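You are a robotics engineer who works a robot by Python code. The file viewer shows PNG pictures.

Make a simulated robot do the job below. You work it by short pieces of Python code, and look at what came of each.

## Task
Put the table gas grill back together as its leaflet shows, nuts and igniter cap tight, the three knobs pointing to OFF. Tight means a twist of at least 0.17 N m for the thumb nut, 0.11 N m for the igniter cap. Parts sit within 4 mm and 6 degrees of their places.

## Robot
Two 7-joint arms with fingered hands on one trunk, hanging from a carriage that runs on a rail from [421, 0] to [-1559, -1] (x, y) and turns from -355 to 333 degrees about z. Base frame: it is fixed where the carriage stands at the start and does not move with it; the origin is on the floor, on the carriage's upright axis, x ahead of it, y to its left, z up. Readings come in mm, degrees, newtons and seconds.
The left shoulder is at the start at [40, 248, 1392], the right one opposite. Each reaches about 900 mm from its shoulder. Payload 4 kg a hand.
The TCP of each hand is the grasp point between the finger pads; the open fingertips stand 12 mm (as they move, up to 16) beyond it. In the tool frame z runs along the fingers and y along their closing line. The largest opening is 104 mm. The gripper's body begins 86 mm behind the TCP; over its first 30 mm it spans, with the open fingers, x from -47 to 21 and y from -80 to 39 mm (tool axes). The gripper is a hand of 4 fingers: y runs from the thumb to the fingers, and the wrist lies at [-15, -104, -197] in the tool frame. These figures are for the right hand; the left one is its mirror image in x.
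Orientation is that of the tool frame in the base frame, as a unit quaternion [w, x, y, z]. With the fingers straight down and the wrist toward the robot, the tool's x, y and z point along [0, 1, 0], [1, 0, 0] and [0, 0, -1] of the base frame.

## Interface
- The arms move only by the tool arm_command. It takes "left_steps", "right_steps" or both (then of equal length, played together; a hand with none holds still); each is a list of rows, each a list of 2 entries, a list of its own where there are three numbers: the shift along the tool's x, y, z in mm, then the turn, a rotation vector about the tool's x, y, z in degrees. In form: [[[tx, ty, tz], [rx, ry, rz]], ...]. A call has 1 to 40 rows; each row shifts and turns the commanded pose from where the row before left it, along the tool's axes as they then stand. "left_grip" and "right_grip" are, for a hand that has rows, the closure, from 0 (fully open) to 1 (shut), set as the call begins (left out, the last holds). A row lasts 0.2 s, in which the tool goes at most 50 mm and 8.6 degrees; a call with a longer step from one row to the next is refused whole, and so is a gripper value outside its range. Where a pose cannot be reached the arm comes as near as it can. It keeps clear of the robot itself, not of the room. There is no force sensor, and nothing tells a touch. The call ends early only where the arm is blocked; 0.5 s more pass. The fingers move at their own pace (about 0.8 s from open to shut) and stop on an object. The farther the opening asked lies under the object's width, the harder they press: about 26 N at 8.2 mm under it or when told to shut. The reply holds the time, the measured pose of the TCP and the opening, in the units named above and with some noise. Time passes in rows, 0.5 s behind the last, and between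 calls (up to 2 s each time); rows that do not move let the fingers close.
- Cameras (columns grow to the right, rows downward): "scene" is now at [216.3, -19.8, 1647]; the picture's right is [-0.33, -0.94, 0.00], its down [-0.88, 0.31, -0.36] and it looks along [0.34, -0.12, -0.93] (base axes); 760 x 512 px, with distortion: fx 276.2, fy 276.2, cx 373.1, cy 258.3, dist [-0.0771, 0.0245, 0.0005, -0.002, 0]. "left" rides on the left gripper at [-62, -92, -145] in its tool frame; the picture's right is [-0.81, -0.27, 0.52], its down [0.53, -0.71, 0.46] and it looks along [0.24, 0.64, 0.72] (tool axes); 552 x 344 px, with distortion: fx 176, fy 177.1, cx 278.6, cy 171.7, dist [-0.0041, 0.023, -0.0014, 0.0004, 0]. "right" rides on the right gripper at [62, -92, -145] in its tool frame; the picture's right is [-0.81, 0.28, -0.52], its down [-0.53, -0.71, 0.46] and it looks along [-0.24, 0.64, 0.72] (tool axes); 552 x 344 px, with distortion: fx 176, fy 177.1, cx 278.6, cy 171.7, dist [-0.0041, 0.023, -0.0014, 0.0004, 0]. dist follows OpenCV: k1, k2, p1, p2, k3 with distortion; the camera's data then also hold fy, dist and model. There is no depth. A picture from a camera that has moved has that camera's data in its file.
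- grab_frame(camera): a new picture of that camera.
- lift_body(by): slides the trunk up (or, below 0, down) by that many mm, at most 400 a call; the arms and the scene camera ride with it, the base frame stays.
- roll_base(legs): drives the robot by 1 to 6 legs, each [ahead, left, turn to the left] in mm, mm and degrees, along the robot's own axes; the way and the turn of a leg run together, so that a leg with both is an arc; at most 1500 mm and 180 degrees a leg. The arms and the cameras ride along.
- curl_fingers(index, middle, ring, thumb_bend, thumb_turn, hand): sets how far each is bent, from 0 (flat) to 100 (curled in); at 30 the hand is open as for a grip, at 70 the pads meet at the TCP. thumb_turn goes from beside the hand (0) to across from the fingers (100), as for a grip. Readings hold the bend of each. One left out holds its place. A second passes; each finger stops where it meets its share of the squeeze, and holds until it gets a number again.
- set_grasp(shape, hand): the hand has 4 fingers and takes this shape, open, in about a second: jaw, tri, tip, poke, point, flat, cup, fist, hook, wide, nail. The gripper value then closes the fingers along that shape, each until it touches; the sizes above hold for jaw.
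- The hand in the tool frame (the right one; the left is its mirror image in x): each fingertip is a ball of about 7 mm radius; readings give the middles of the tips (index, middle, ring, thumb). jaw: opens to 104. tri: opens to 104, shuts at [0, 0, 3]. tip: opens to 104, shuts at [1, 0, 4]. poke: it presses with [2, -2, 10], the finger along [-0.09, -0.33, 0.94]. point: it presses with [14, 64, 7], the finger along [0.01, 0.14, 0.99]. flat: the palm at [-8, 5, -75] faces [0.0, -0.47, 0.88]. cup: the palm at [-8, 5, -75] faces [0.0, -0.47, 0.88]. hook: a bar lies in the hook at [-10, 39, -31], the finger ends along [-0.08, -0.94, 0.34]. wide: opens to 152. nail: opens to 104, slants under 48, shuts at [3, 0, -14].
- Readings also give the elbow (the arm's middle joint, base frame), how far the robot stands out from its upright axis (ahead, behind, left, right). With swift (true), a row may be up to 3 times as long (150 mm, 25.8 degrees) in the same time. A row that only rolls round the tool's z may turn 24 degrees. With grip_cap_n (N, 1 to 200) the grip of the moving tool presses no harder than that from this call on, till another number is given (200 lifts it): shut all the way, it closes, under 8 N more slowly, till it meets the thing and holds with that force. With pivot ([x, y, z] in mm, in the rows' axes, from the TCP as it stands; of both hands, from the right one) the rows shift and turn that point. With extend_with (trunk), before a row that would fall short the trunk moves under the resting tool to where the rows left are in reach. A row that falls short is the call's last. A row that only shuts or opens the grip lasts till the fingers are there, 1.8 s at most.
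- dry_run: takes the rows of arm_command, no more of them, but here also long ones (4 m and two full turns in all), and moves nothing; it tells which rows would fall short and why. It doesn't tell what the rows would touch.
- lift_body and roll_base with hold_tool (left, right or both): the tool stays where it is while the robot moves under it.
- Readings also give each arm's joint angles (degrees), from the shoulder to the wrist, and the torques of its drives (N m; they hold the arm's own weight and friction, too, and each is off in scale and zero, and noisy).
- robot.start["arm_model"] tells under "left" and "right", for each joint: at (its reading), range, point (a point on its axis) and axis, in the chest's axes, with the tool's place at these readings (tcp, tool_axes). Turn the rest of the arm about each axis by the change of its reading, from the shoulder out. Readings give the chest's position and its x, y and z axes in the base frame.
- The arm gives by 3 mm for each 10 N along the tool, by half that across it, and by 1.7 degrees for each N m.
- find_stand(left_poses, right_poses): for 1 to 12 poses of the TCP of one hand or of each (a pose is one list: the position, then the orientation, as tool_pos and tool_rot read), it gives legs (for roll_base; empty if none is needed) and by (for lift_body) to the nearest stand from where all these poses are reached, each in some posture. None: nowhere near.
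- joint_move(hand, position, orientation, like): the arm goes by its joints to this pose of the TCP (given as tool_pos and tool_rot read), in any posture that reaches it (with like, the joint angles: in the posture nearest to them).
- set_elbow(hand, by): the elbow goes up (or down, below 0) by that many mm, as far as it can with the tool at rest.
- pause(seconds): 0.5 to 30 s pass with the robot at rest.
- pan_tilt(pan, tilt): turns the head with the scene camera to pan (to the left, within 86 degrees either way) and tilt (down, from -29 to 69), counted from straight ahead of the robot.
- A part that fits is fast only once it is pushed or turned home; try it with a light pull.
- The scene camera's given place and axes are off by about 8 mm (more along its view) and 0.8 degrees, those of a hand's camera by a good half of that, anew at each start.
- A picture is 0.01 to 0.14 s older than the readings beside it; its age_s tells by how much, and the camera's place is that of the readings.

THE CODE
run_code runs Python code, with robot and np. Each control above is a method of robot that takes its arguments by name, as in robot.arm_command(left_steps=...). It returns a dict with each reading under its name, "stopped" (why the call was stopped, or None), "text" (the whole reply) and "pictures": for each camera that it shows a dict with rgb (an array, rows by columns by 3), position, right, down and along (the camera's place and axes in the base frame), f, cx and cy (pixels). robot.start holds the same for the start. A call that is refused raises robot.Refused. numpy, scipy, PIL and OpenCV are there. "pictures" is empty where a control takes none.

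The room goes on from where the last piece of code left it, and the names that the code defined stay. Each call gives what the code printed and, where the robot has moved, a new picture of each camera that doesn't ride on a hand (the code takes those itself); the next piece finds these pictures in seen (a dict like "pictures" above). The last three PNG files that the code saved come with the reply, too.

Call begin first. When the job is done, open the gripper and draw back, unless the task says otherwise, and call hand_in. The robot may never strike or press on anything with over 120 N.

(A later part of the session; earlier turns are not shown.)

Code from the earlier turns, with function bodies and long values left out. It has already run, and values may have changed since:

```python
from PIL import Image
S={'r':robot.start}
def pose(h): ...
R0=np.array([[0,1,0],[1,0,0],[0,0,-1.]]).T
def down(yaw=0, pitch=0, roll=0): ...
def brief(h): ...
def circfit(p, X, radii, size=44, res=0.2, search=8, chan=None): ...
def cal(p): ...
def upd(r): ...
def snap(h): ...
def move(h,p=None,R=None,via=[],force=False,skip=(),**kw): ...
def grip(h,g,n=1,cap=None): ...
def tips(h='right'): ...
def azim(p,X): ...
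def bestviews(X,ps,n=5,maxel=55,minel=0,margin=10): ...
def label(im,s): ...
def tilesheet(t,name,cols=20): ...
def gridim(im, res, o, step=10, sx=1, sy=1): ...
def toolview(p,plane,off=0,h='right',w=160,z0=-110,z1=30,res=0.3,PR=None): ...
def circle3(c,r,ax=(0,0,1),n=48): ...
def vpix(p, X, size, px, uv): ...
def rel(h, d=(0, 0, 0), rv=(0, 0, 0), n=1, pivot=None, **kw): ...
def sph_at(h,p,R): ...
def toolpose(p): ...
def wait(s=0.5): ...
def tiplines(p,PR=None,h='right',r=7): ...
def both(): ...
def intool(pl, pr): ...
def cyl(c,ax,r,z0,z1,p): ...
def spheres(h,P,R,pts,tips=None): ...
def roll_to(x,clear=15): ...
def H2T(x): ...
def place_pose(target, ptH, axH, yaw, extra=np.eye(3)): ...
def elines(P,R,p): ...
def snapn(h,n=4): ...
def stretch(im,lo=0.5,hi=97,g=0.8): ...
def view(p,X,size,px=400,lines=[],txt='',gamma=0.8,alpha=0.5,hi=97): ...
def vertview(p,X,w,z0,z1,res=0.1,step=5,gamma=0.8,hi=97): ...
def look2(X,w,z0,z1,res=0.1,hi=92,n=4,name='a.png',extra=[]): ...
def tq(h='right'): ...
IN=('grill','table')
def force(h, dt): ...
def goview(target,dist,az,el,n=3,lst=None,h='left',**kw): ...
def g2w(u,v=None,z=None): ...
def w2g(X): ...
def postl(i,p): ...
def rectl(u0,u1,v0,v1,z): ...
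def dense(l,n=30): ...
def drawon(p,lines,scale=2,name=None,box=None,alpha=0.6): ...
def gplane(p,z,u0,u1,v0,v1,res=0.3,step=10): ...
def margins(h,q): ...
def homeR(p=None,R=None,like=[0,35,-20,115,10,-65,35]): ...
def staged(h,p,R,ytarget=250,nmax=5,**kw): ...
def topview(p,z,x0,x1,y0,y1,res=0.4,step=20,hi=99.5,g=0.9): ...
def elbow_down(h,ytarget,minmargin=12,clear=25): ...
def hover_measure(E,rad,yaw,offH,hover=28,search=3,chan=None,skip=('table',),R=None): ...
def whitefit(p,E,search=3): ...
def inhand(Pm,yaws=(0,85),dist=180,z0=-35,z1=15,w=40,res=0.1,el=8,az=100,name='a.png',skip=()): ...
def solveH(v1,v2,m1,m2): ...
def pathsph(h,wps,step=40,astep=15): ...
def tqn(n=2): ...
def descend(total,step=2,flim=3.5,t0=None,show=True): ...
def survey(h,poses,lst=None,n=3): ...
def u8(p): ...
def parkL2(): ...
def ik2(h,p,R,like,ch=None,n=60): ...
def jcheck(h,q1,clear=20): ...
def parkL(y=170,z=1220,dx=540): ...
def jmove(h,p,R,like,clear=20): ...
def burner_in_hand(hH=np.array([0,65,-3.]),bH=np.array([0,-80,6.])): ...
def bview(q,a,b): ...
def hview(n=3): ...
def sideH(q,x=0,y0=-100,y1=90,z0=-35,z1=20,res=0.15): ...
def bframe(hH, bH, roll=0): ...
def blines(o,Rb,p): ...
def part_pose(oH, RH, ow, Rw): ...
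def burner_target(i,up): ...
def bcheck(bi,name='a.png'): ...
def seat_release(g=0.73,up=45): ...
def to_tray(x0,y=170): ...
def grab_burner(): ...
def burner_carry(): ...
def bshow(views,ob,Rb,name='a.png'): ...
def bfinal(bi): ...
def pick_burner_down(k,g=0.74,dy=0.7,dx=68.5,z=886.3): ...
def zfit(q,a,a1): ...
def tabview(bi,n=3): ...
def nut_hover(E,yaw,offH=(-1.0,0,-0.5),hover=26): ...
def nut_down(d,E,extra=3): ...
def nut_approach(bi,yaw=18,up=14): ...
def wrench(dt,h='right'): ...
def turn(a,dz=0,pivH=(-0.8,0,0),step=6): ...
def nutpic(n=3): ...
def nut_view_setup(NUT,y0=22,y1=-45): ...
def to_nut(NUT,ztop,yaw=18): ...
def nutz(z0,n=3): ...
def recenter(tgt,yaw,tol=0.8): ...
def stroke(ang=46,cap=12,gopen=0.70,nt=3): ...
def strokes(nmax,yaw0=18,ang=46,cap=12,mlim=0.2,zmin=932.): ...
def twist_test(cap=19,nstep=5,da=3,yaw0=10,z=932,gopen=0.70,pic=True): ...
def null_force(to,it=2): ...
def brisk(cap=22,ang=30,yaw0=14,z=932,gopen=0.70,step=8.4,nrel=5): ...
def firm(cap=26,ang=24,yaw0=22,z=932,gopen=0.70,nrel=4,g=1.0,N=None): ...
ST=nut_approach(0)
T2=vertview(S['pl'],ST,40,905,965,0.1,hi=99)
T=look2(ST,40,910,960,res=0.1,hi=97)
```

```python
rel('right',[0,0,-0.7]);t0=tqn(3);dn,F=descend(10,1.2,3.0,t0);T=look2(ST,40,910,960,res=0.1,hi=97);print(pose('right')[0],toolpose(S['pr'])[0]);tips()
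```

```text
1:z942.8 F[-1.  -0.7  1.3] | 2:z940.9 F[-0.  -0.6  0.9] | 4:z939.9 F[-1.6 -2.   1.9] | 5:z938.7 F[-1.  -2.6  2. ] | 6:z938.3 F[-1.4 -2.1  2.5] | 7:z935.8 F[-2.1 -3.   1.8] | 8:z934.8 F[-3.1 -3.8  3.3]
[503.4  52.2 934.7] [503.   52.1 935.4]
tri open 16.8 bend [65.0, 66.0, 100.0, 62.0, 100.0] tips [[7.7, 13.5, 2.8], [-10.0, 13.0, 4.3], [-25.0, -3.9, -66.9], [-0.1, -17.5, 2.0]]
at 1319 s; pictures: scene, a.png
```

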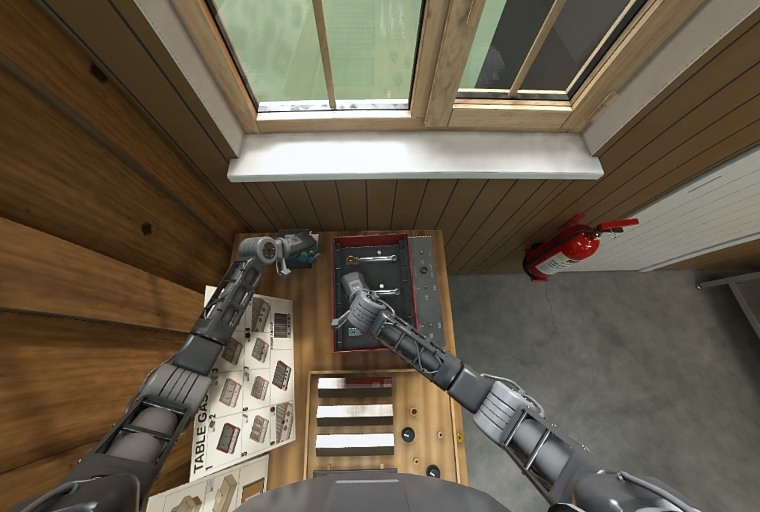

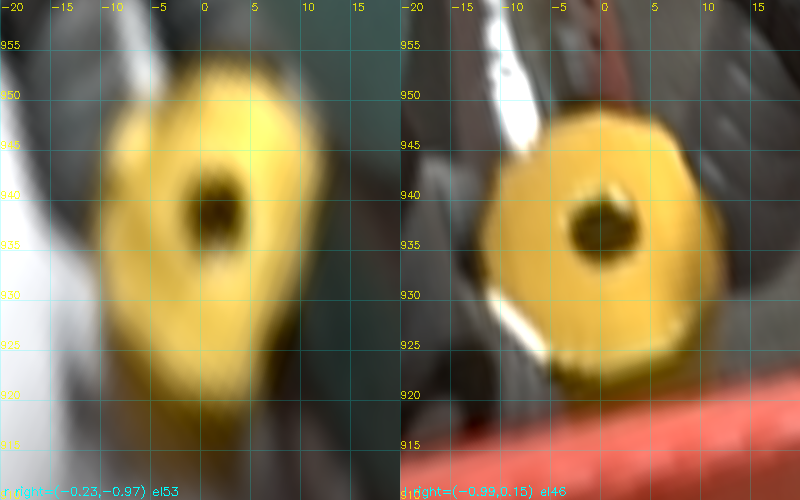

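```python
turn(-44,-0.4);T=look2(ST,40,910,960,res=0.1,hi=97,name=None);print(pose('right')[0],wrench(tq()-t0));tips()
grip('right',0.70,n=3);tips();T+=look2(ST,40,910,960,res=0.1,hi=97,name=None);tilesheet(T,'a.png')
```

```text
[502.1  51.1 934.8] [-2.4 -7.6  1.9  1.4  0.   0.8]
tri open 16.5 bend [65.0, 66.0, 100.0, 62.0, 100.0] tips [[8.5, 13.4, 3.7], [-10.0, 13.0, 4.3], [-25.0, -3.9, -66.9], [-1.5, -17.4, 2.4]]
tri open 31.9 bend [58.0, 58.0, 95.0, 58.0, 100.0] tips [[8.5, 22.0, 3.9], [-8.7, 22.9, 4.0], [-25.2, -6.7, -56.3], [-0.3, -24.2, 2.8]]
at 1323 s; pictures: scene, a.png
```

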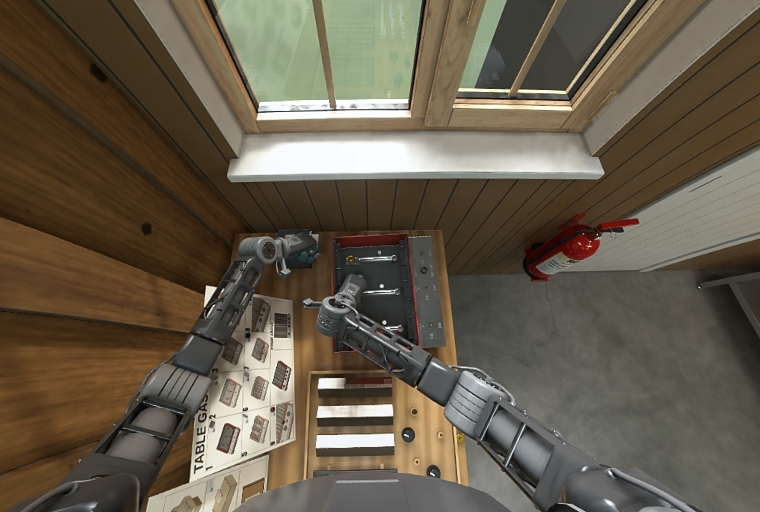

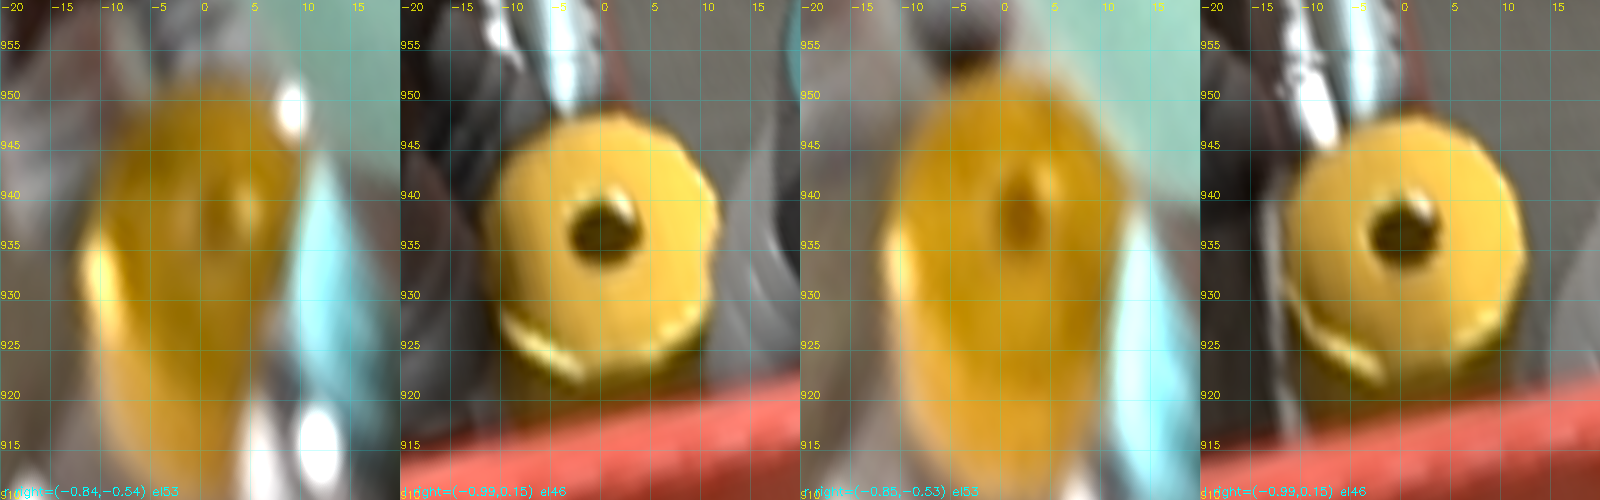

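```python
NUT=ST+[-0.6,-1.3,0];turn(44,0,step=8.4);wait();REF=snap('left');S['nz']=937;S['nz']=nutz(937);print(S['nz'],pose('right')[0])
strokes(10,ang=48)
```

```text
934.8102913527474 [503.7  53.2 936. ]
F [ 0.8 -0.5 -1.4] Mz 0.06 dq7 0.01 tipx [ 8.8 -8.   0.5] nut z 934.34 tcp [500.1  53.4 933.6]
F [-2.2  0.4  0.2] Mz -0.04 dq7 0.03 tipx [ 9.  -8.6 -1.7] nut z 934.49 tcp [501.5  51.7 933.8]
F [-1.2 -1.2  0.6] Mz 0.08 dq7 0.03 tipx [ 9.  -9.  -0.7] nut z 934.37 tcp [501.3  52.7 933.9]
F [-0.   0.7 -0.7] Mz -0.07 dq7 0.01 tipx [ 9.6 -9.6 -0.1] nut z 934.13 tcp [501.9  54.  932.9]
F [ 1.2  4.1 -1.3] Mz 0.01 dq7 -0.04 tipx [ 9.1 -8.9  0.4] nut z 933.53 tcp [499.9  53.7 933.4]
F [ 0.7  2.4 -0.8] Mz -0.11 dq7 -0.08 tipx [ 9.2 -8.4  0.4] nut z 933.69 tcp [501.1  52.5 932.4]
F [-0.1  3.1 -0.3] Mz -0.05 dq7 0.01 tipx [ 9.6 -8.7  0.5] nut z 933.80 tcp [501.   51.8 932.2]
F [ 0.1  0.  -0. ] Mz -0.07 dq7 -0.04 tipx [ 9.  -8.6 -0.3] nut z 933.56 tcp [501.2  51.8 932.4]
F [-0.4  0.1  0.4] Mz 0.00 dq7 0.02 tipx [ 9.6 -8.   0.8] nut z 933.21 tcp [502.   52.6 932.3]
F [ 2.9  0.8 -1.3] Mz -0.10 dq7 -0.06 tipx [ 9.3 -9.  -0.3] nut z 933.13 tcp [499.6  51.1 932.5]
at 1416 s; pictures: scene, a.png
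```

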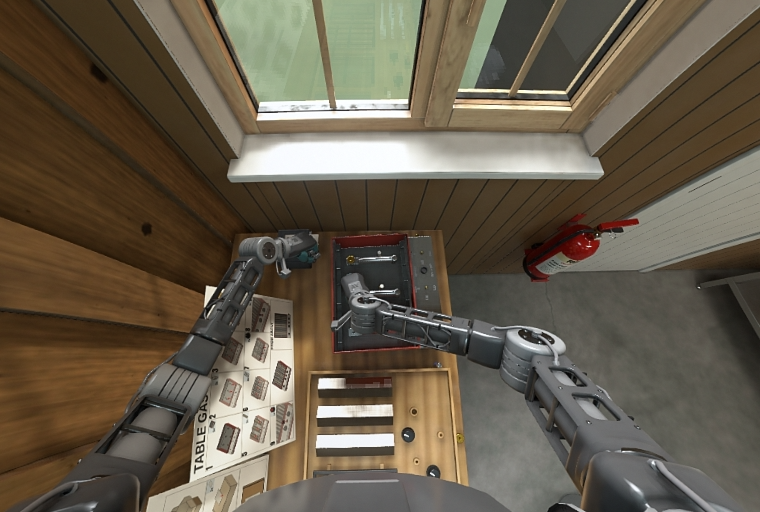

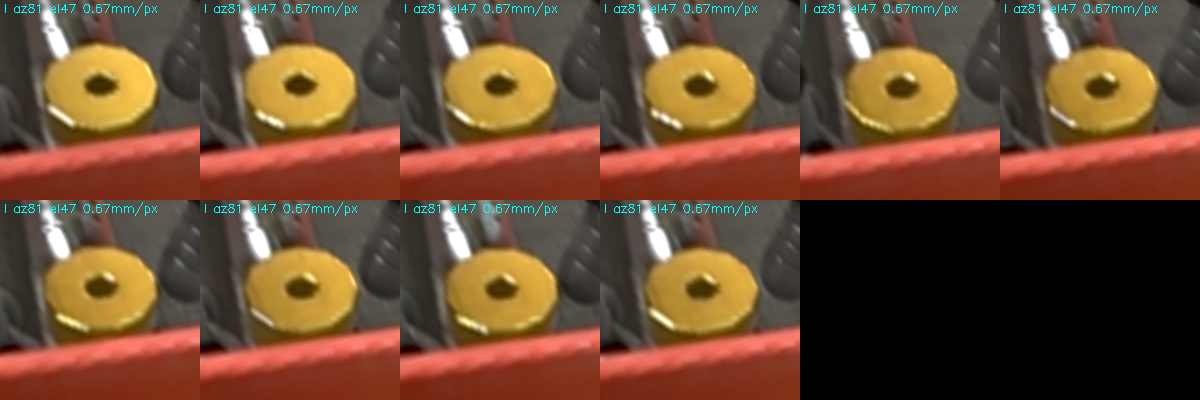

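```python
strokes(18,ang=48,cap=13)
```

```text
F [-0.1 -0.1  0.1] Mz 0.03 dq7 0.04 tipx [  9.  -10.   -0.3] nut z 933.43 tcp [503.1  53.5 932.9]
F [ 1.1  3.6 -1.2] Mz -0.01 dq7 -0.04 tipx [ 9.2 -8.7 -0.3] nut z 933.34 tcp [502.4  52.3 933.2]
F [ 1.6  3.4 -1.6] Mz -0.09 dq7 -0.06 tipx [  9.6 -10.1   0.3] nut z 932.92 tcp [501.2  52.7 931.9]
F [ 2.9  1.6 -1.8] Mz 0.05 dq7 -0.01 tipx [ 9.  -8.6  0.3] nut z 932.84 tcp [501.6  52.7 931.6]
F [-0.   2.5 -0.6] Mz -0.06 dq7 -0.06 tipx [ 9.1 -9.2 -0.2] nut z 932.68 tcp [500.5  53.8 932.1]
F [-1.7  4.7 -2. ] Mz -0.09 dq7 0.00 tipx [ 8.9 -9.1 -1.4] nut z 932.81 tcp [502.3  53.6 931.4]
F [0.5 0.7 0.1] Mz -0.04 dq7 -0.06 tipx [ 9.  -9.1 -0.4] nut z 932.69 tcp [500.1  52.5 932.4]
F [0.1 0.3 0.4] Mz -0.02 dq7 0.02 tipx [10.2 -9.3 -0.1] nut z 932.36 tcp [501.4  52.6 932.4]
F [ 0.1  3.8 -1.3] Mz -0.13 dq7 -0.04 tipx [ 9.5 -9.2  0.6] nut z 932.19 tcp [501.   52.1 932.1]
F [-0.1  1.   0.1] Mz -0.05 dq7 0.02 tipx [ 9.5 -9.3 -0.3] nut z 931.74 tcp [501.7  52.4 932.5]
F [ 3.   0.4 -2.9] Mz 0.10 dq7 -0.04 tipx [ 8.4 -8.6  0.6] nut z 932.02 tcp [500.   54.  931.5]
F [ 0.6  0.6 -1.2] Mz -0.03 dq7 0.00 tipx [ 9.1 -8.8 -1.4] nut z 931.80 tcp [500.7  52.5 931. ]
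F [ 2.3 -0.2 -0. ] Mz 0.06 dq7 -0.08 tipx [  8.7 -10.1  -1.1] nut z 931.59 tcp [502.1  54.5 933.4]
F [ 0.1  3.  -0.8] Mz -0.08 dq7 -0.03 tipx [ 8.7 -9.7  0.2] nut z 931.69 tcp [500.7  52.1 930.8]
F [ 0.5  3.  -1. ] Mz -0.13 dq7 0.00 tipx [ 8.9 -8.6  0.8] nut z 931.45 tcp [501.6  51.9 931.6]
F [ 3.2  2.  -1.5] Mz 0.01 dq7 -0.10 tipx [ 9.1 -8.1  0.1] nut z 931.25 tcp [500.2  53.2 931.3]
F [ 0.5  2.8 -1.1] Mz 0.02 dq7 -0.06 tipx [ 8.6 -9.5 -0.1] nut z 931.00 tcp [500.6  52.8 932.6]
F [ 0.2  1.7 -0.1] Mz -0.10 dq7 -0.03 tipx [ 9.1 -8.8 -0.3] nut z 931.15 tcp [501.   54.2 931.7]
at 1585 s; pictures: scene, a.png
```

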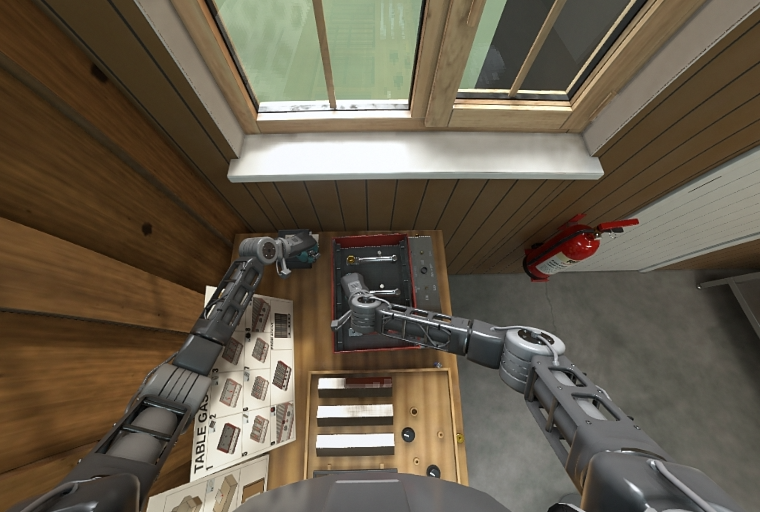

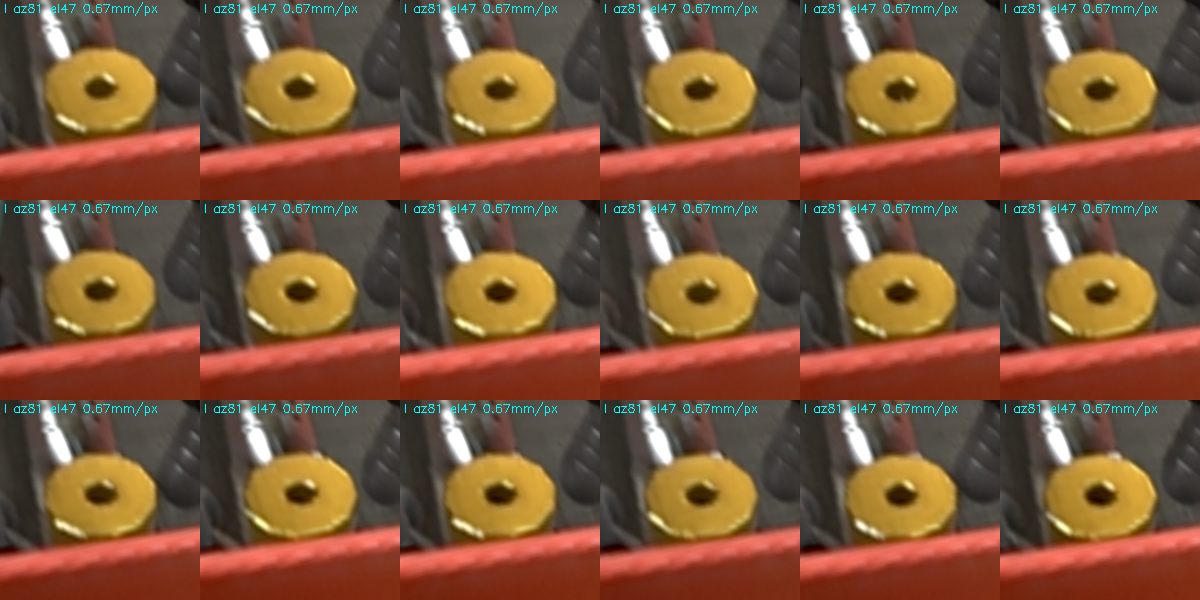

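```python
strokes(12,ang=48,cap=15,mlim=0.18)
```

```text
F [0.4 0.3 0.2] Mz -0.02 dq7 -0.02 tipx [  8.6 -10.1  -0.4] nut z 931.02 tcp [501.   52.6 933. ]
F [ 2.9  1.9 -1. ] Mz 0.06 dq7 -0.08 tipx [ 9.3 -8.9  0.3] nut z 930.76 tcp [501.7  52.2 930.8]
F [-1.4  3.7 -2.4] Mz 0.03 dq7 0.05 tipx [ 9.1 -8.7  0.4] nut z 931.16 tcp [500.8  53.6 930.5]
F [ 0.3  3.9 -1.1] Mz 0.05 dq7 0.01 tipx [ 9.4 -9.2 -0.9] nut z 930.78 tcp [502.2  52.2 931.9]
F [-1.  -0.6  0.5] Mz 0.18 dq7 0.17 tipx [ 7.4 -8.9 -2. ] nut z 930.66 tcp [500.5  54.4 931.9]
F [ 1.6  5.2 -2.6] Mz 0.13 dq7 0.06 tipx [ 9.  -7.9 -1. ] nut z 930.51 tcp [502.2  52.7 932.1]
F [-0.6  4.2 -1.5] Mz 0.21 dq7 0.10 tipx [ 8.9 -9.  -0.8] nut z 930.38 tcp [500.5  52.4 932.6]
at 1648 s; pictures: scene, a.png
```

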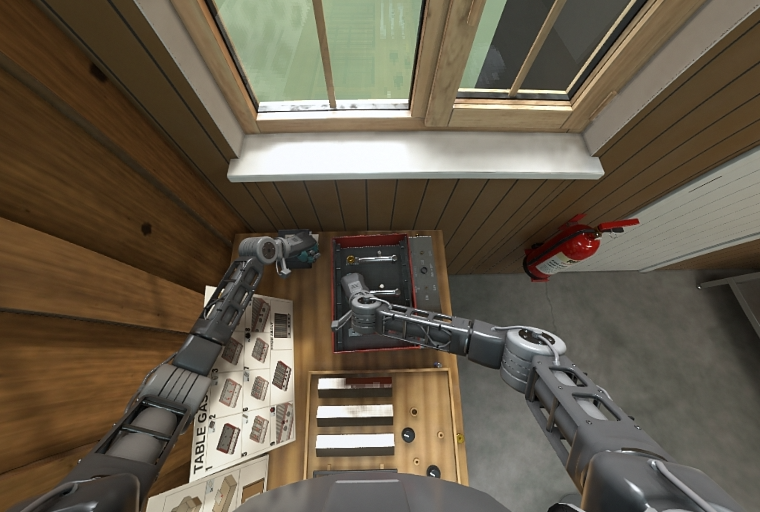

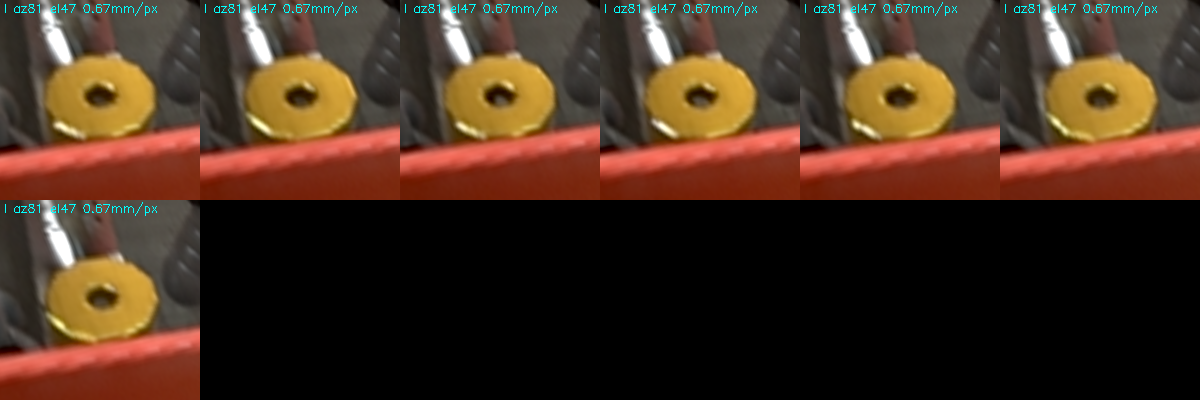

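```python
strokes(4,ang=48,cap=18,mlim=0.33)
```

```text
F [-1.5 -0.4 -0.2] Mz 0.25 dq7 0.21 tipx [ 9.7 -8.6  0.9] nut z 930.88 tcp [502.4  53.6 932. ]
F [-1.7 -2.1  0.1] Mz 0.26 dq7 0.31 tipx [ 9.6 -8.9 -5.1] nut z 930.84 tcp [501.7  51.9 930.3]
F [-1.5 -2.5  0.4] Mz 0.31 dq7 0.26 tipx [  9.8 -10.2  -5.8] nut z 930.75 tcp [501.   52.2 932.4]
F [-1.8 -4.4  0.4] Mz 0.38 dq7 0.33 tipx [10.2 -9.7 -4.7] nut z 930.66 tcp [501.   53.  931.8]
at 1685 s; pictures: scene, a.png
```

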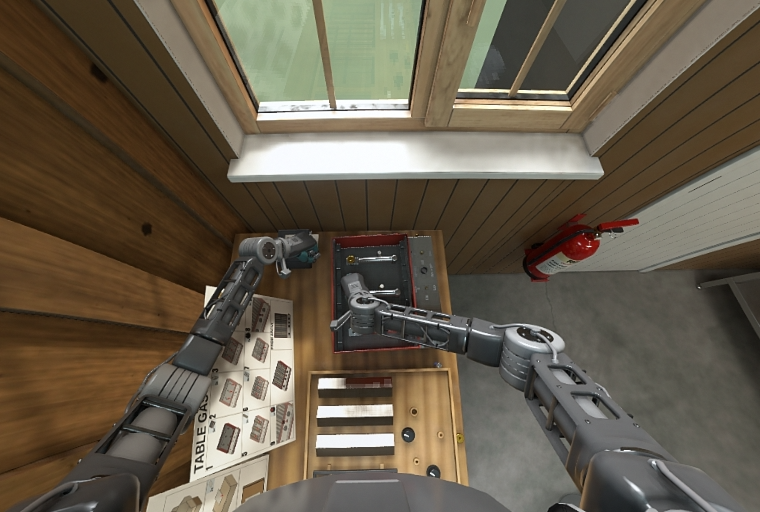

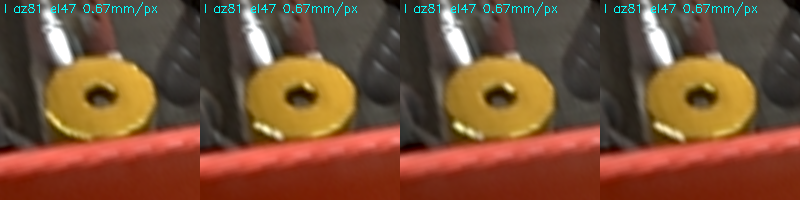

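```python
def leave_nut():
    P,R=pose('right');rel('right',[0,0,30],n=3);move('right',P+[0,0,80],R,skip=IN,quiet=True);move('right',P+[-10,-30,125],R,skip=('grill',),quiet=True)
NUT_M=NUT.copy();leave_nut()
p=cal(snapn('left',4));Image.fromarray(view(p,np.r_[NUT[:2],925],120,500,hi=99)).save('a.png')
to_tray(-330);brief('right');brief('left')
```

```text
right elbow [124.4, -441.1, 1274.8] planned [ 122.1 -433.  1271.8]
left t 1694.1 pos [ 618.1  183.  1089.5] yaw -40.4 z [-0.102, -0.06, -0.993] open 0.0 q [16.6, 29.2, -23.4, 93.3, 49.6, -65.7, -18.2] elb [237.8, 393.5, 1268.8]
left t 1696.7 pos [ 622.6  171.4 1219.6] yaw -4.7 z [0.26, -0.022, -0.965] open 0.0 q [3.6, 10.5, -13.1, 121.7, 0.4, -71.4, 13.7] elb [177.7, 299.9, 1221.7]
chest [-328.7, 0.0, 1540.4]
right t 1699.5 pos [ 128.2 -260.7 1080.9] yaw -0.2 z [-0.003, 0.003, -1.0] open 31.1 q [-5.2, 38.5, -20.4, 116.1, 13.2, -62.8, 35.4] elb [-289.0, -444.3, 1278.5]
left t 1699.5 pos [ 210.5  170.2 1219.4] yaw -5.1 z [0.26, -0.023, -0.965] open 0.0 q [3.6, 10.5, -13.2, 121.5, 0.5, -71.4, 13.6] elb [-236.1, 297.4, 1223.4]
at 1699 s; pictures: scene, a.png
```

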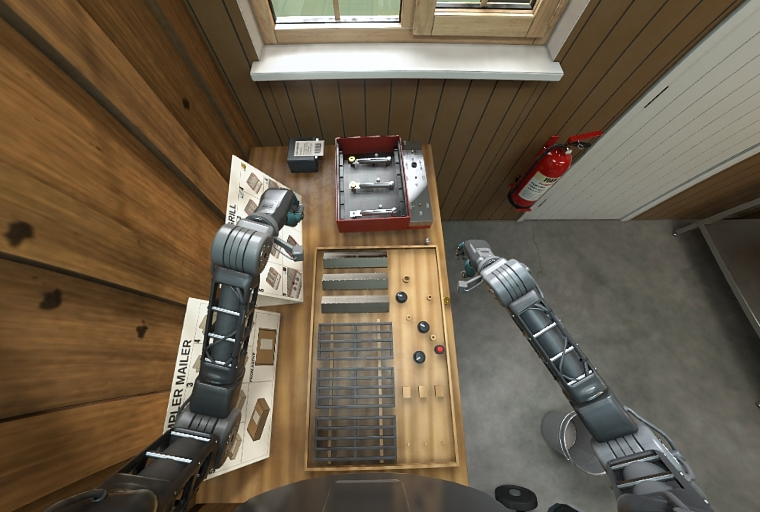

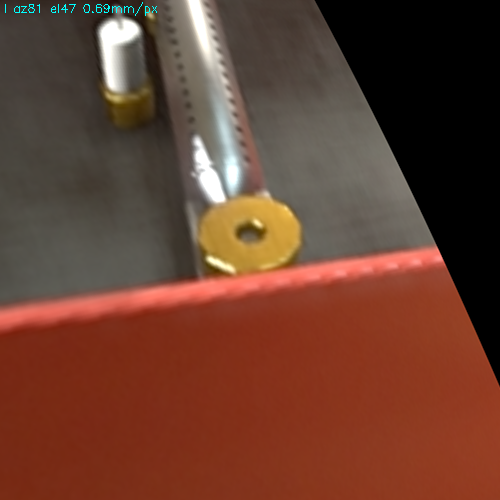

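```python
upd(robot.set_grasp(shape='tip',hand='right'));tips();grip('right',0.68,cap=5);tips()
E=np.array([73,-262,873.4]);d=nut_hover(E,0,offH=(0,0,0),hover=45);brief('right')
pr=cal(snapn('right',3));a=topview(pr,873.4,30,120,-300,-210,0.2,10)
so=pathsph('right',[(pose('right')[0]+[0,0,-45],down(0))])
p=goview([73,-258,880],190,160,45,so=so,daz=25,delv=10)
if p is not None:
    pl=cal(p);tilesheet([a,topview(pl,873.4,30,120,-300,-210,0.2,10),view(pl,E+[0,0,20],130,450)],'b.png')
```

```text
tip open 98.2 bend [31.0, 91.0, 95.0, 33.0, 98.0] tips [[1.0, 58.2, 3.6], [-8.7, -2.5, -44.2], [-25.3, -7.2, -56.6], [-0.3, -58.9, 1.1]]
tip open 34.9 bend [57.0, 93.0, 95.0, 57.0, 100.0] tips [[-0.2, 23.6, 3.6], [-8.9, -4.7, -47.9], [-24.6, -7.5, -55.0], [0.6, -25.0, 3.1]]
seen [ 1.  -0.9  0. ] score 2.3 todo [ -0.   -0.9 -45.6]
right t 1706.9 pos [  73.7 -262.4  918.5] yaw 0.3 z [0.007, -0.004, -1.0] open 34.9 q [-13.5, 30.3, -23.9, 96.1, -1.9, -39.0, 38.6] elb [-331.3, -401.3, 1255.3]
no view 0
at 1707 s; pictures: scene, a.png
```

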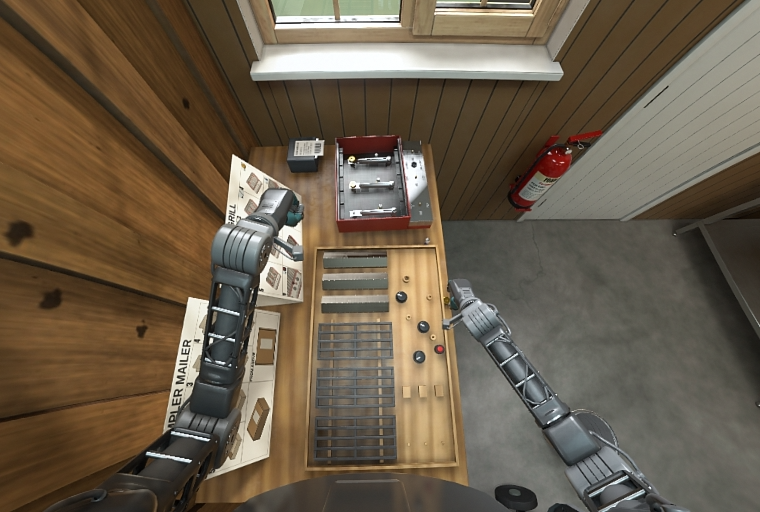

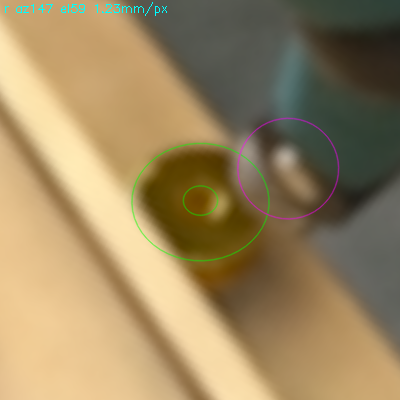

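```python
T=[];NB=[]
for yaw,off in((36,[25,0,30]),(60,[25,10,30])):
    move('right',E+off+[0,0,15],down(yaw),skip=('table',),quiet=True);wait();pr=cal(snapn('right',5));NB.append(pr);print(pr['position'])
    T+=[topview(pr,873.4,40,110,-295,-225,0.15,10),topview(pr,886,40,110,-295,-225,0.15,10)]
    print(circfit(pr,E,[(2.9,1),(12,0)],search=3))
tilesheet(T,'a.png',2)
```

```text
[ -17.2 -267.7 1068.4]
(array([  72.8, -262.1,  873.4]), np.float64(2.699697469029174))
[  -5.3 -304.4 1069.4]
(array([  72.8, -263.8,  873.4]), np.float64(1.8659279330404024))
at 1711 s; pictures: scene, a.png
```

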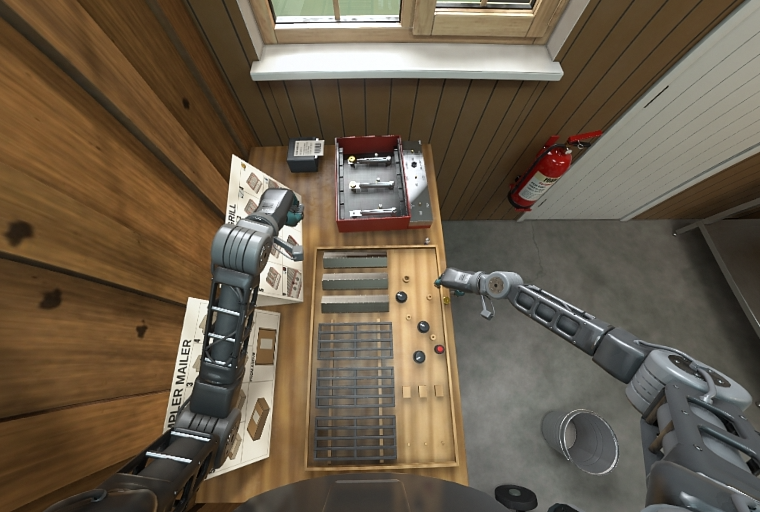

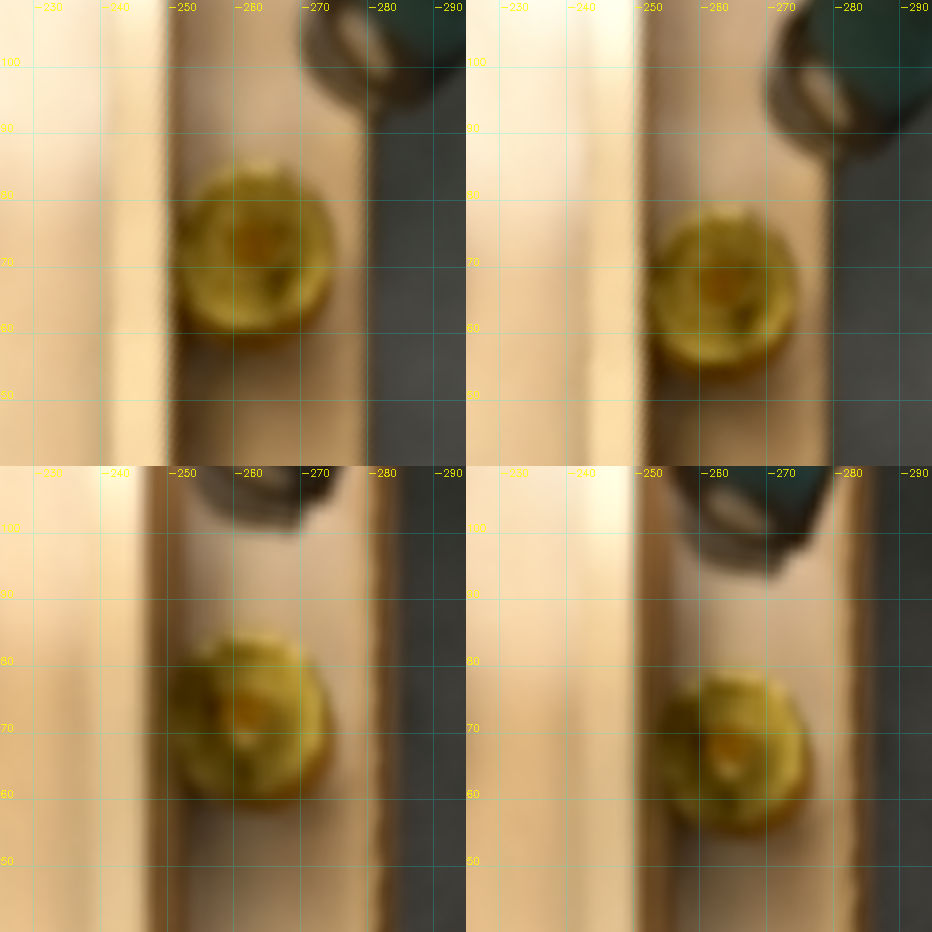

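```python
E=np.array([73,-262.3,873.4]);Rt=down(0,0,12);print(Rt[:,2])
G=E+[0,-0.6,-3.4]-Rt@np.array([0.2,-0.7,3.4]);print(G)
move('right',G+[0,0,60],Rt,skip=('table',),quiet=True);elbow_down('right',420)
move('right',G+[0,0,24],Rt,skip=('table',),step=15,quiet=True);wait();move('right',G+[0,0,24],Rt,skip=('table',),step=15);wait();tips()
pr=cal(snapn('right',4));P,Rm=toolpose(pr);En,s=circfit(pr,E,[(2.9,1),(12,0)],search=3);print(En,s,G-P)
Image.fromarray(view(pr,En+[0,0,10],90,600,[circle3(E,3),circle3(E,12)]+tiplines(pr,toolpose(pr)),hi=99.9)).save('a.png')
```

```text
[ 0.   0.2 -1. ]
[  73.7 -263.8  873.3]
right elbow [-330.8, -427.3, 1267.0] planned [-337.8 -418.2 1265. ]
right t 1716.7 pos [  75.5 -264.6  896.3] yaw 0.4 z [-0.001, 0.208, -0.978] open 34.9 q [-11.8, 33.0, -23.8, 88.3, 20.3, -26.3, 28.9] elb [-319.2, -414.2, 1261.0]
tip open 34.9 bend [56.0, 93.0, 95.0, 57.0, 100.0] tips [[-0.2, 23.6, 3.6], [-8.9, -4.7, -47.9], [-24.6, -7.5, -55.0], [0.0, -23.7, 3.3]]
[  72.7 -263.   873.4] 2.972841401747506 [ -1.2   1.  -23.2]
at 1717 s; pictures: scene, a.png
```

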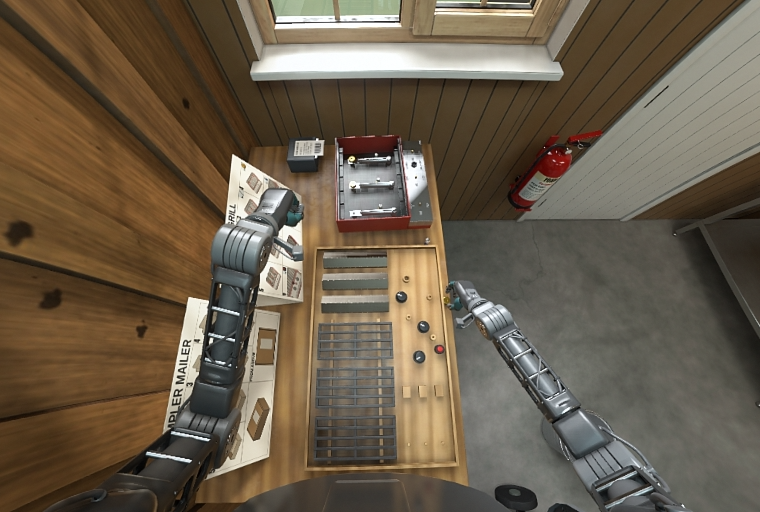

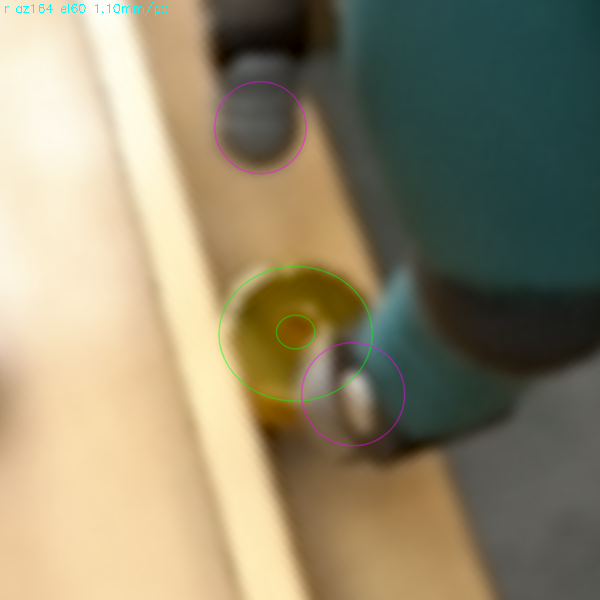

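```python
rel('right',[-1.4,0.7,-3]);rel('right',[0,0,-2]);t0=tqn(3);dn,F=descend(18,2,4.0,t0)
wait();pr=cal(snapn('right',4));P,Rm=toolpose(pr);En,s=circfit(pr,E,[(2.9,1),(12,0)],search=3);print(En,s,G-P,'nut centre in tool',Rm.T@(En-[0,0,3.4]-P));tips()
Image.fromarray(view(pr,En,70,600,[circle3(En,3),circle3(En,12)]+tiplines(pr,toolpose(pr)),hi=99.9)).save('a.png')
```

```text
2:z888.8 F[-0.1 -0.1 -0.2] | 4:z886.1 F[ 0.3  0.2 -0.7] | 6:z885.8 F[-0.9 -0.7  0.8] | 8:z883.8 F[-1.3 -0.6  1.5] | 10:z880.5 F[-1.1 -0.5  1.2] | 12:z878.9 F[-1.5 -0.3  1.8] | 14:z876.5 F[-1.6 -0.3  2. ] | 16:z875.5 F[-1.4 -0.5  2.1] | 18:z872.8 F[-1.8 -0.9  2.5]
[  72.6 -261.8  873.4] 3.0525473786369273 [ 1.  -2.2  0.5] nut centre in tool [-0.8 -0.1  2.7]
tip open 34.9 bend [56.0, 93.0, 95.0, 57.0, 100.0] tips [[-0.2, 23.6, 3.6], [-8.9, -4.7, -47.9], [-24.6, -7.5, -55.0], [0.0, -23.7, 3.3]]
at 1725 s; pictures: scene, a.png
```

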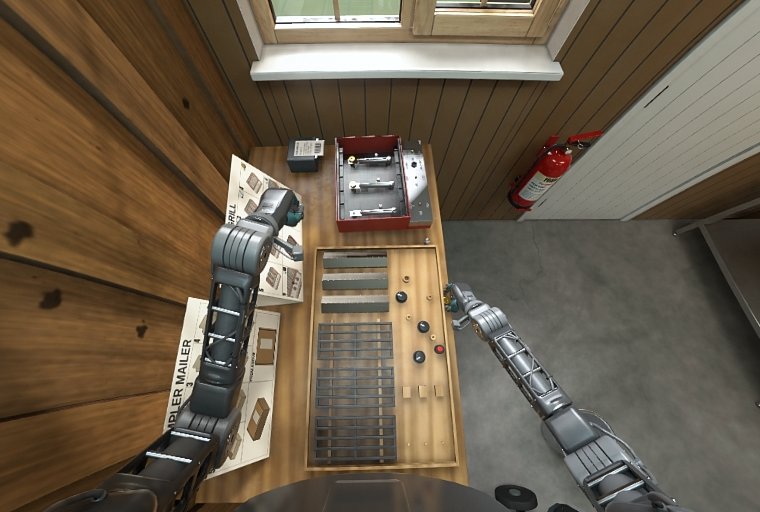

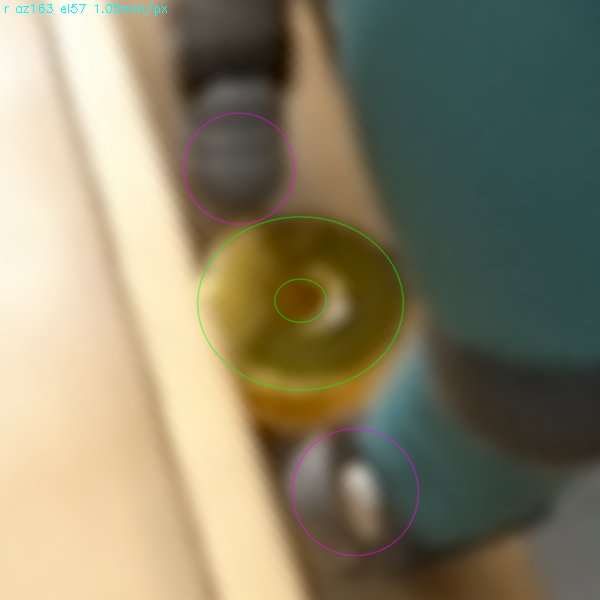

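```python
rel('right',[0,-1.2,0.2]);wait();pr=cal(snapn('right',4));P,Rm=toolpose(pr);En,s=circfit(pr,E,[(2.9,1),(12,0)],search=3);print('nut centre in tool',Rm.T@(En-[0,0,3.4]-P))
grip('right',1,cap=4);tips();grip('right',1,cap=8);tips()
wait();pr=cal(snapn('right',4));P,Rm=toolpose(pr);En,s=circfit(pr,E,[(2.9,1),(12,0)],search=3);print('nut centre in tool',Rm.T@(En-[0,0,3.4]-P))
Image.fromarray(view(pr,En,70,500,[circle3(En,3),circle3(En,12)]+tiplines(pr,toolpose(pr)),hi=99.9)).save('a.png')
```

```text
nut centre in tool [ 0.3 -0.2  2.8]
tip open 19.8 bend [62.0, 95.0, 98.0, 62.0, 100.0] tips [[-0.2, 16.8, 3.3], [-8.5, -3.9, -50.7], [-24.8, -6.7, -60.0], [0.3, -18.7, 2.7]]
tip open 17.2 bend [62.0, 100.0, 100.0, 63.0, 100.0] tips [[0.8, 16.2, 4.0], [-8.4, -2.4, -56.2], [-24.4, -5.8, -64.2], [-0.4, -17.3, 3.1]]
nut centre in tool [ 0.1 -0.2  2.8]
at 1728 s; pictures: scene, a.png
```

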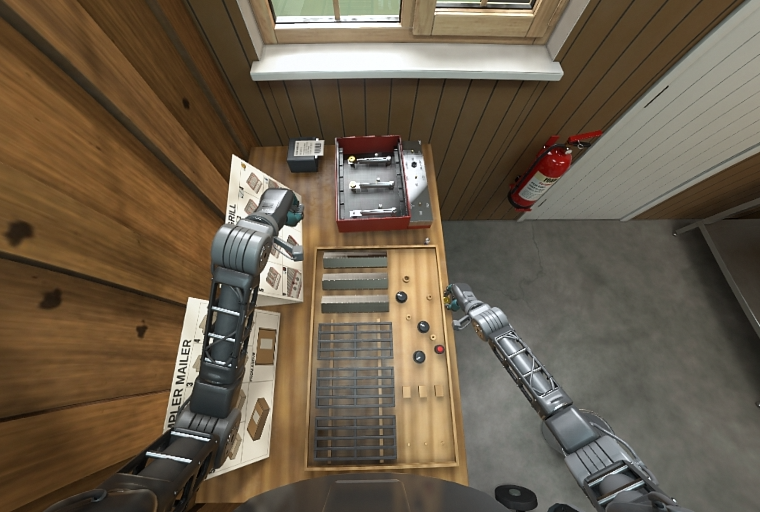

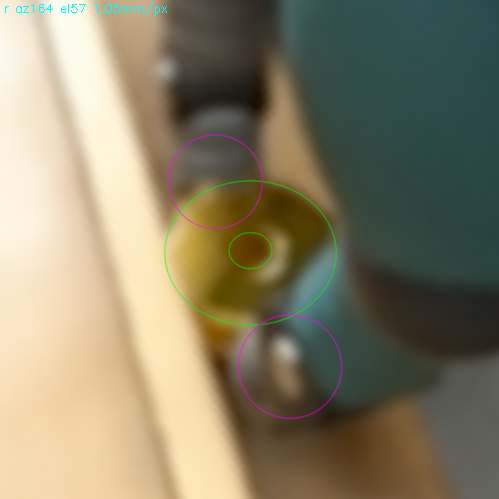

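```python
rel('right',[0,-1.5,2.5]);rel('right',[0,-0.5,36],n=5);tips();assert S['r']['right_opening']>12
P,R=pose('right');move('right',[180,-192,905],R,via=[(np.array([100,-225,918.]),R)],skip=('table',),step=20);tips()
wait();pr=cal(snapn('right',4));P,Rm=toolpose(pr);Ee=P+Rm@np.array([0.1,-0.2,2.8])+[0,0,3.4];En,s=circfit(pr,Ee,[(2.9,1),(12,0)],search=3);print(En-Ee,P)
tilesheet([view(pr,En,70,400,[circle3(En,3),circle3(En,12)]+tiplines(pr,toolpose(pr)),hi=99.9),view(pr,En,200,400)],'a.png')
```

```text
tip open 17.7 bend [63.0, 100.0, 100.0, 63.0, 100.0] tips [[0.3, 16.2, 4.7], [-8.8, -2.0, -57.3], [-26.0, -3.8, -64.5], [-0.4, -17.3, 3.1]]
right t 1732.3 pos [ 177.6 -191.2  905. ] yaw 0.4 z [-0.002, 0.209, -0.978] open 17.7 q [5.7, 20.3, -27.9, 74.4, 17.3, -32.8, 26.5] elb [-231.3, -345.3, 1236.3]
tip open 17.7 bend [63.0, 100.0, 100.0, 63.0, 100.0] tips [[0.3, 16.2, 4.7], [-8.8, -2.0, -57.3], [-26.0, -3.8, -64.5], [-0.4, -17.3, 3.1]]
[-0.1  0.6  0. ] [ 178.2 -191.   905.1]
at 1733 s; pictures: scene, a.png
```

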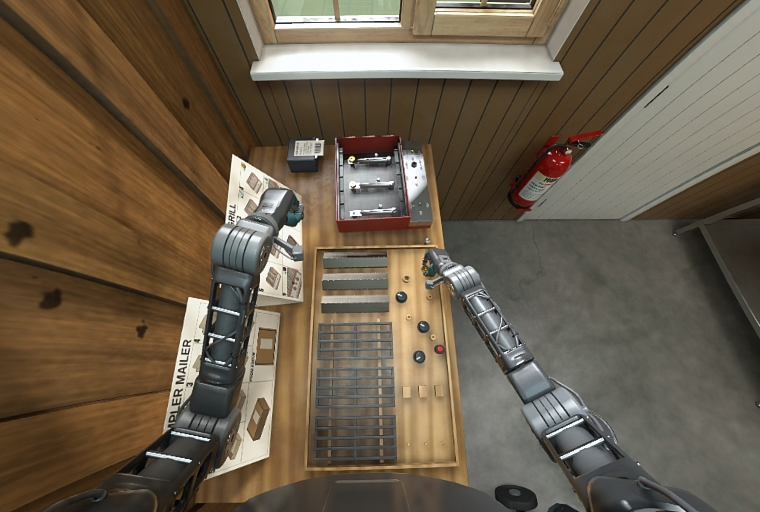

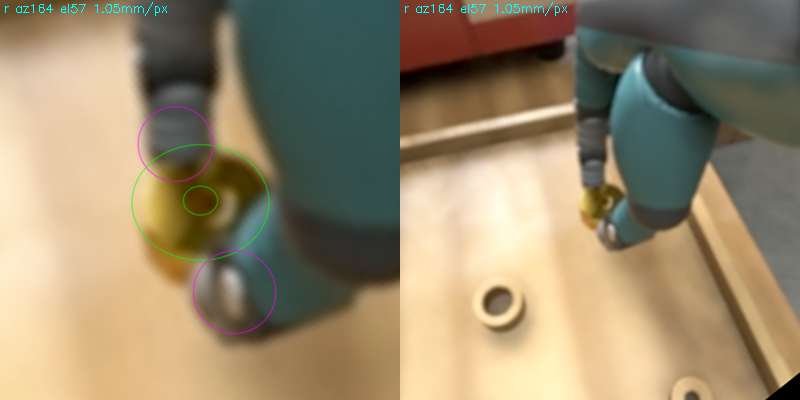

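```python
rel('right',[0,0,-16],n=3);rel('right',[0,0,-1]);t0=tqn(3);dn,F=descend(9,1.5,3.0,t0);print(pose('right')[0])
grip('right',0.66,n=3);rel('right',[0,0,40],n=4);P,R=pose('right')
move('right',P+[0,0,25],down(10),skip=('table',),quiet=True)
upd(robot.set_grasp(shape='tri',hand='right'));grip('right',0.70,cap=5);tips()
E=np.r_[P[0],P[1]+0.8,880.5];d=nut_hover(E,10,offH=(-1,0.3,-0.5))
```

```text
2:z886.5 F[-0.7 -0.8  0.8] | 3:z885.4 F[-1.5 -0.9  1.6] | 4:z883.6 F[ 0.8  0.6 -1.2] | 6:z883.1 F[-0.9 -0.4  2.7] | 8:z881.1 F[-0.2  0.4  2.6] | 9:z882.2 F[0.  0.3 3.3]
[ 180.6 -192.9  882.2]
tri open 31.9 bend [58.0, 58.0, 95.0, 58.0, 100.0] tips [[9.1, 23.1, 3.7], [-7.2, 22.6, 4.6], [-25.8, -7.1, -54.4], [1.1, -23.3, 3.3]]
seen [ 0.1 -0.1  0. ] score 3.1 todo [ -0.4  -1.3 -28. ]
at 1750 s; pictures: scene, a.png
```

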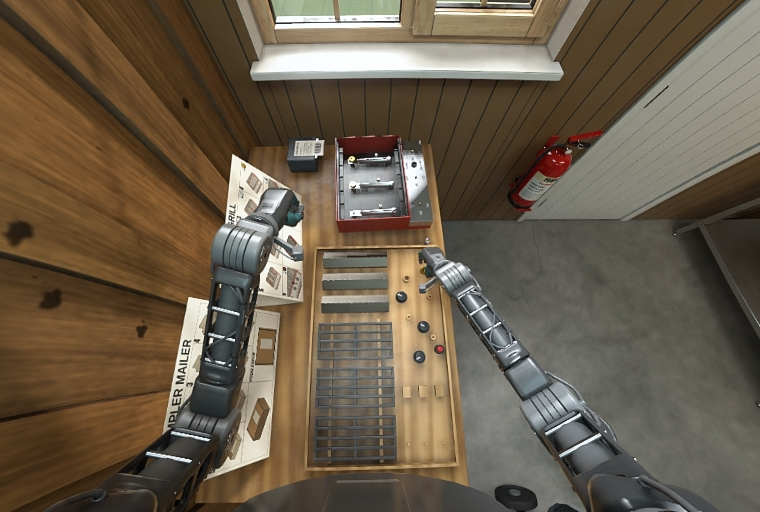

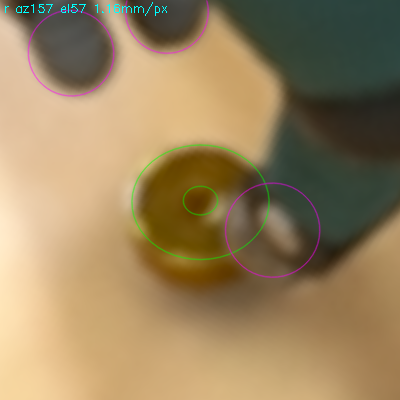

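```python
rel('right',[d[0],d[1],d[2]+12],n=3);rel('right',[0,0,-1.5]);t0=tqn(3);dn,F=descend(10,2,4.0,t0)
wait();pr=cal(snapn('right',3));P,Rm=toolpose(pr);En,s=circfit(pr,E,[(2.9,1),(12,0)],search=3);hh=R0@Rm.T@(En-P);print('nut in H',hh,P);tips()
Image.fromarray(view(pr,En,70,400,[circle3(En,3),circle3(En,12)]+tiplines(pr,toolpose(pr)),hi=99.9)).save('a.png')
```

```text
2:z887.9 F[-0.9 -0.3  1. ] | 4:z884.7 F[-1.1 -0.5  1.5] | 6:z884.1 F[-0.4 -0.3  0.6] | 8:z882.1 F[-1.5 -0.5  2.3] | 10:z880.5 F[0.9 0.1 0.7]
nut in H [ 0.3  0.8 -0.1] [ 178.9 -193.2  880.6]
tri open 31.2 bend [58.0, 58.0, 95.0, 58.0, 100.0] tips [[9.1, 23.1, 3.7], [-9.2, 22.6, 4.1], [-25.8, -7.1, -54.4], [-0.1, -24.3, 3.5]]
at 1756 s; pictures: scene, a.png
```

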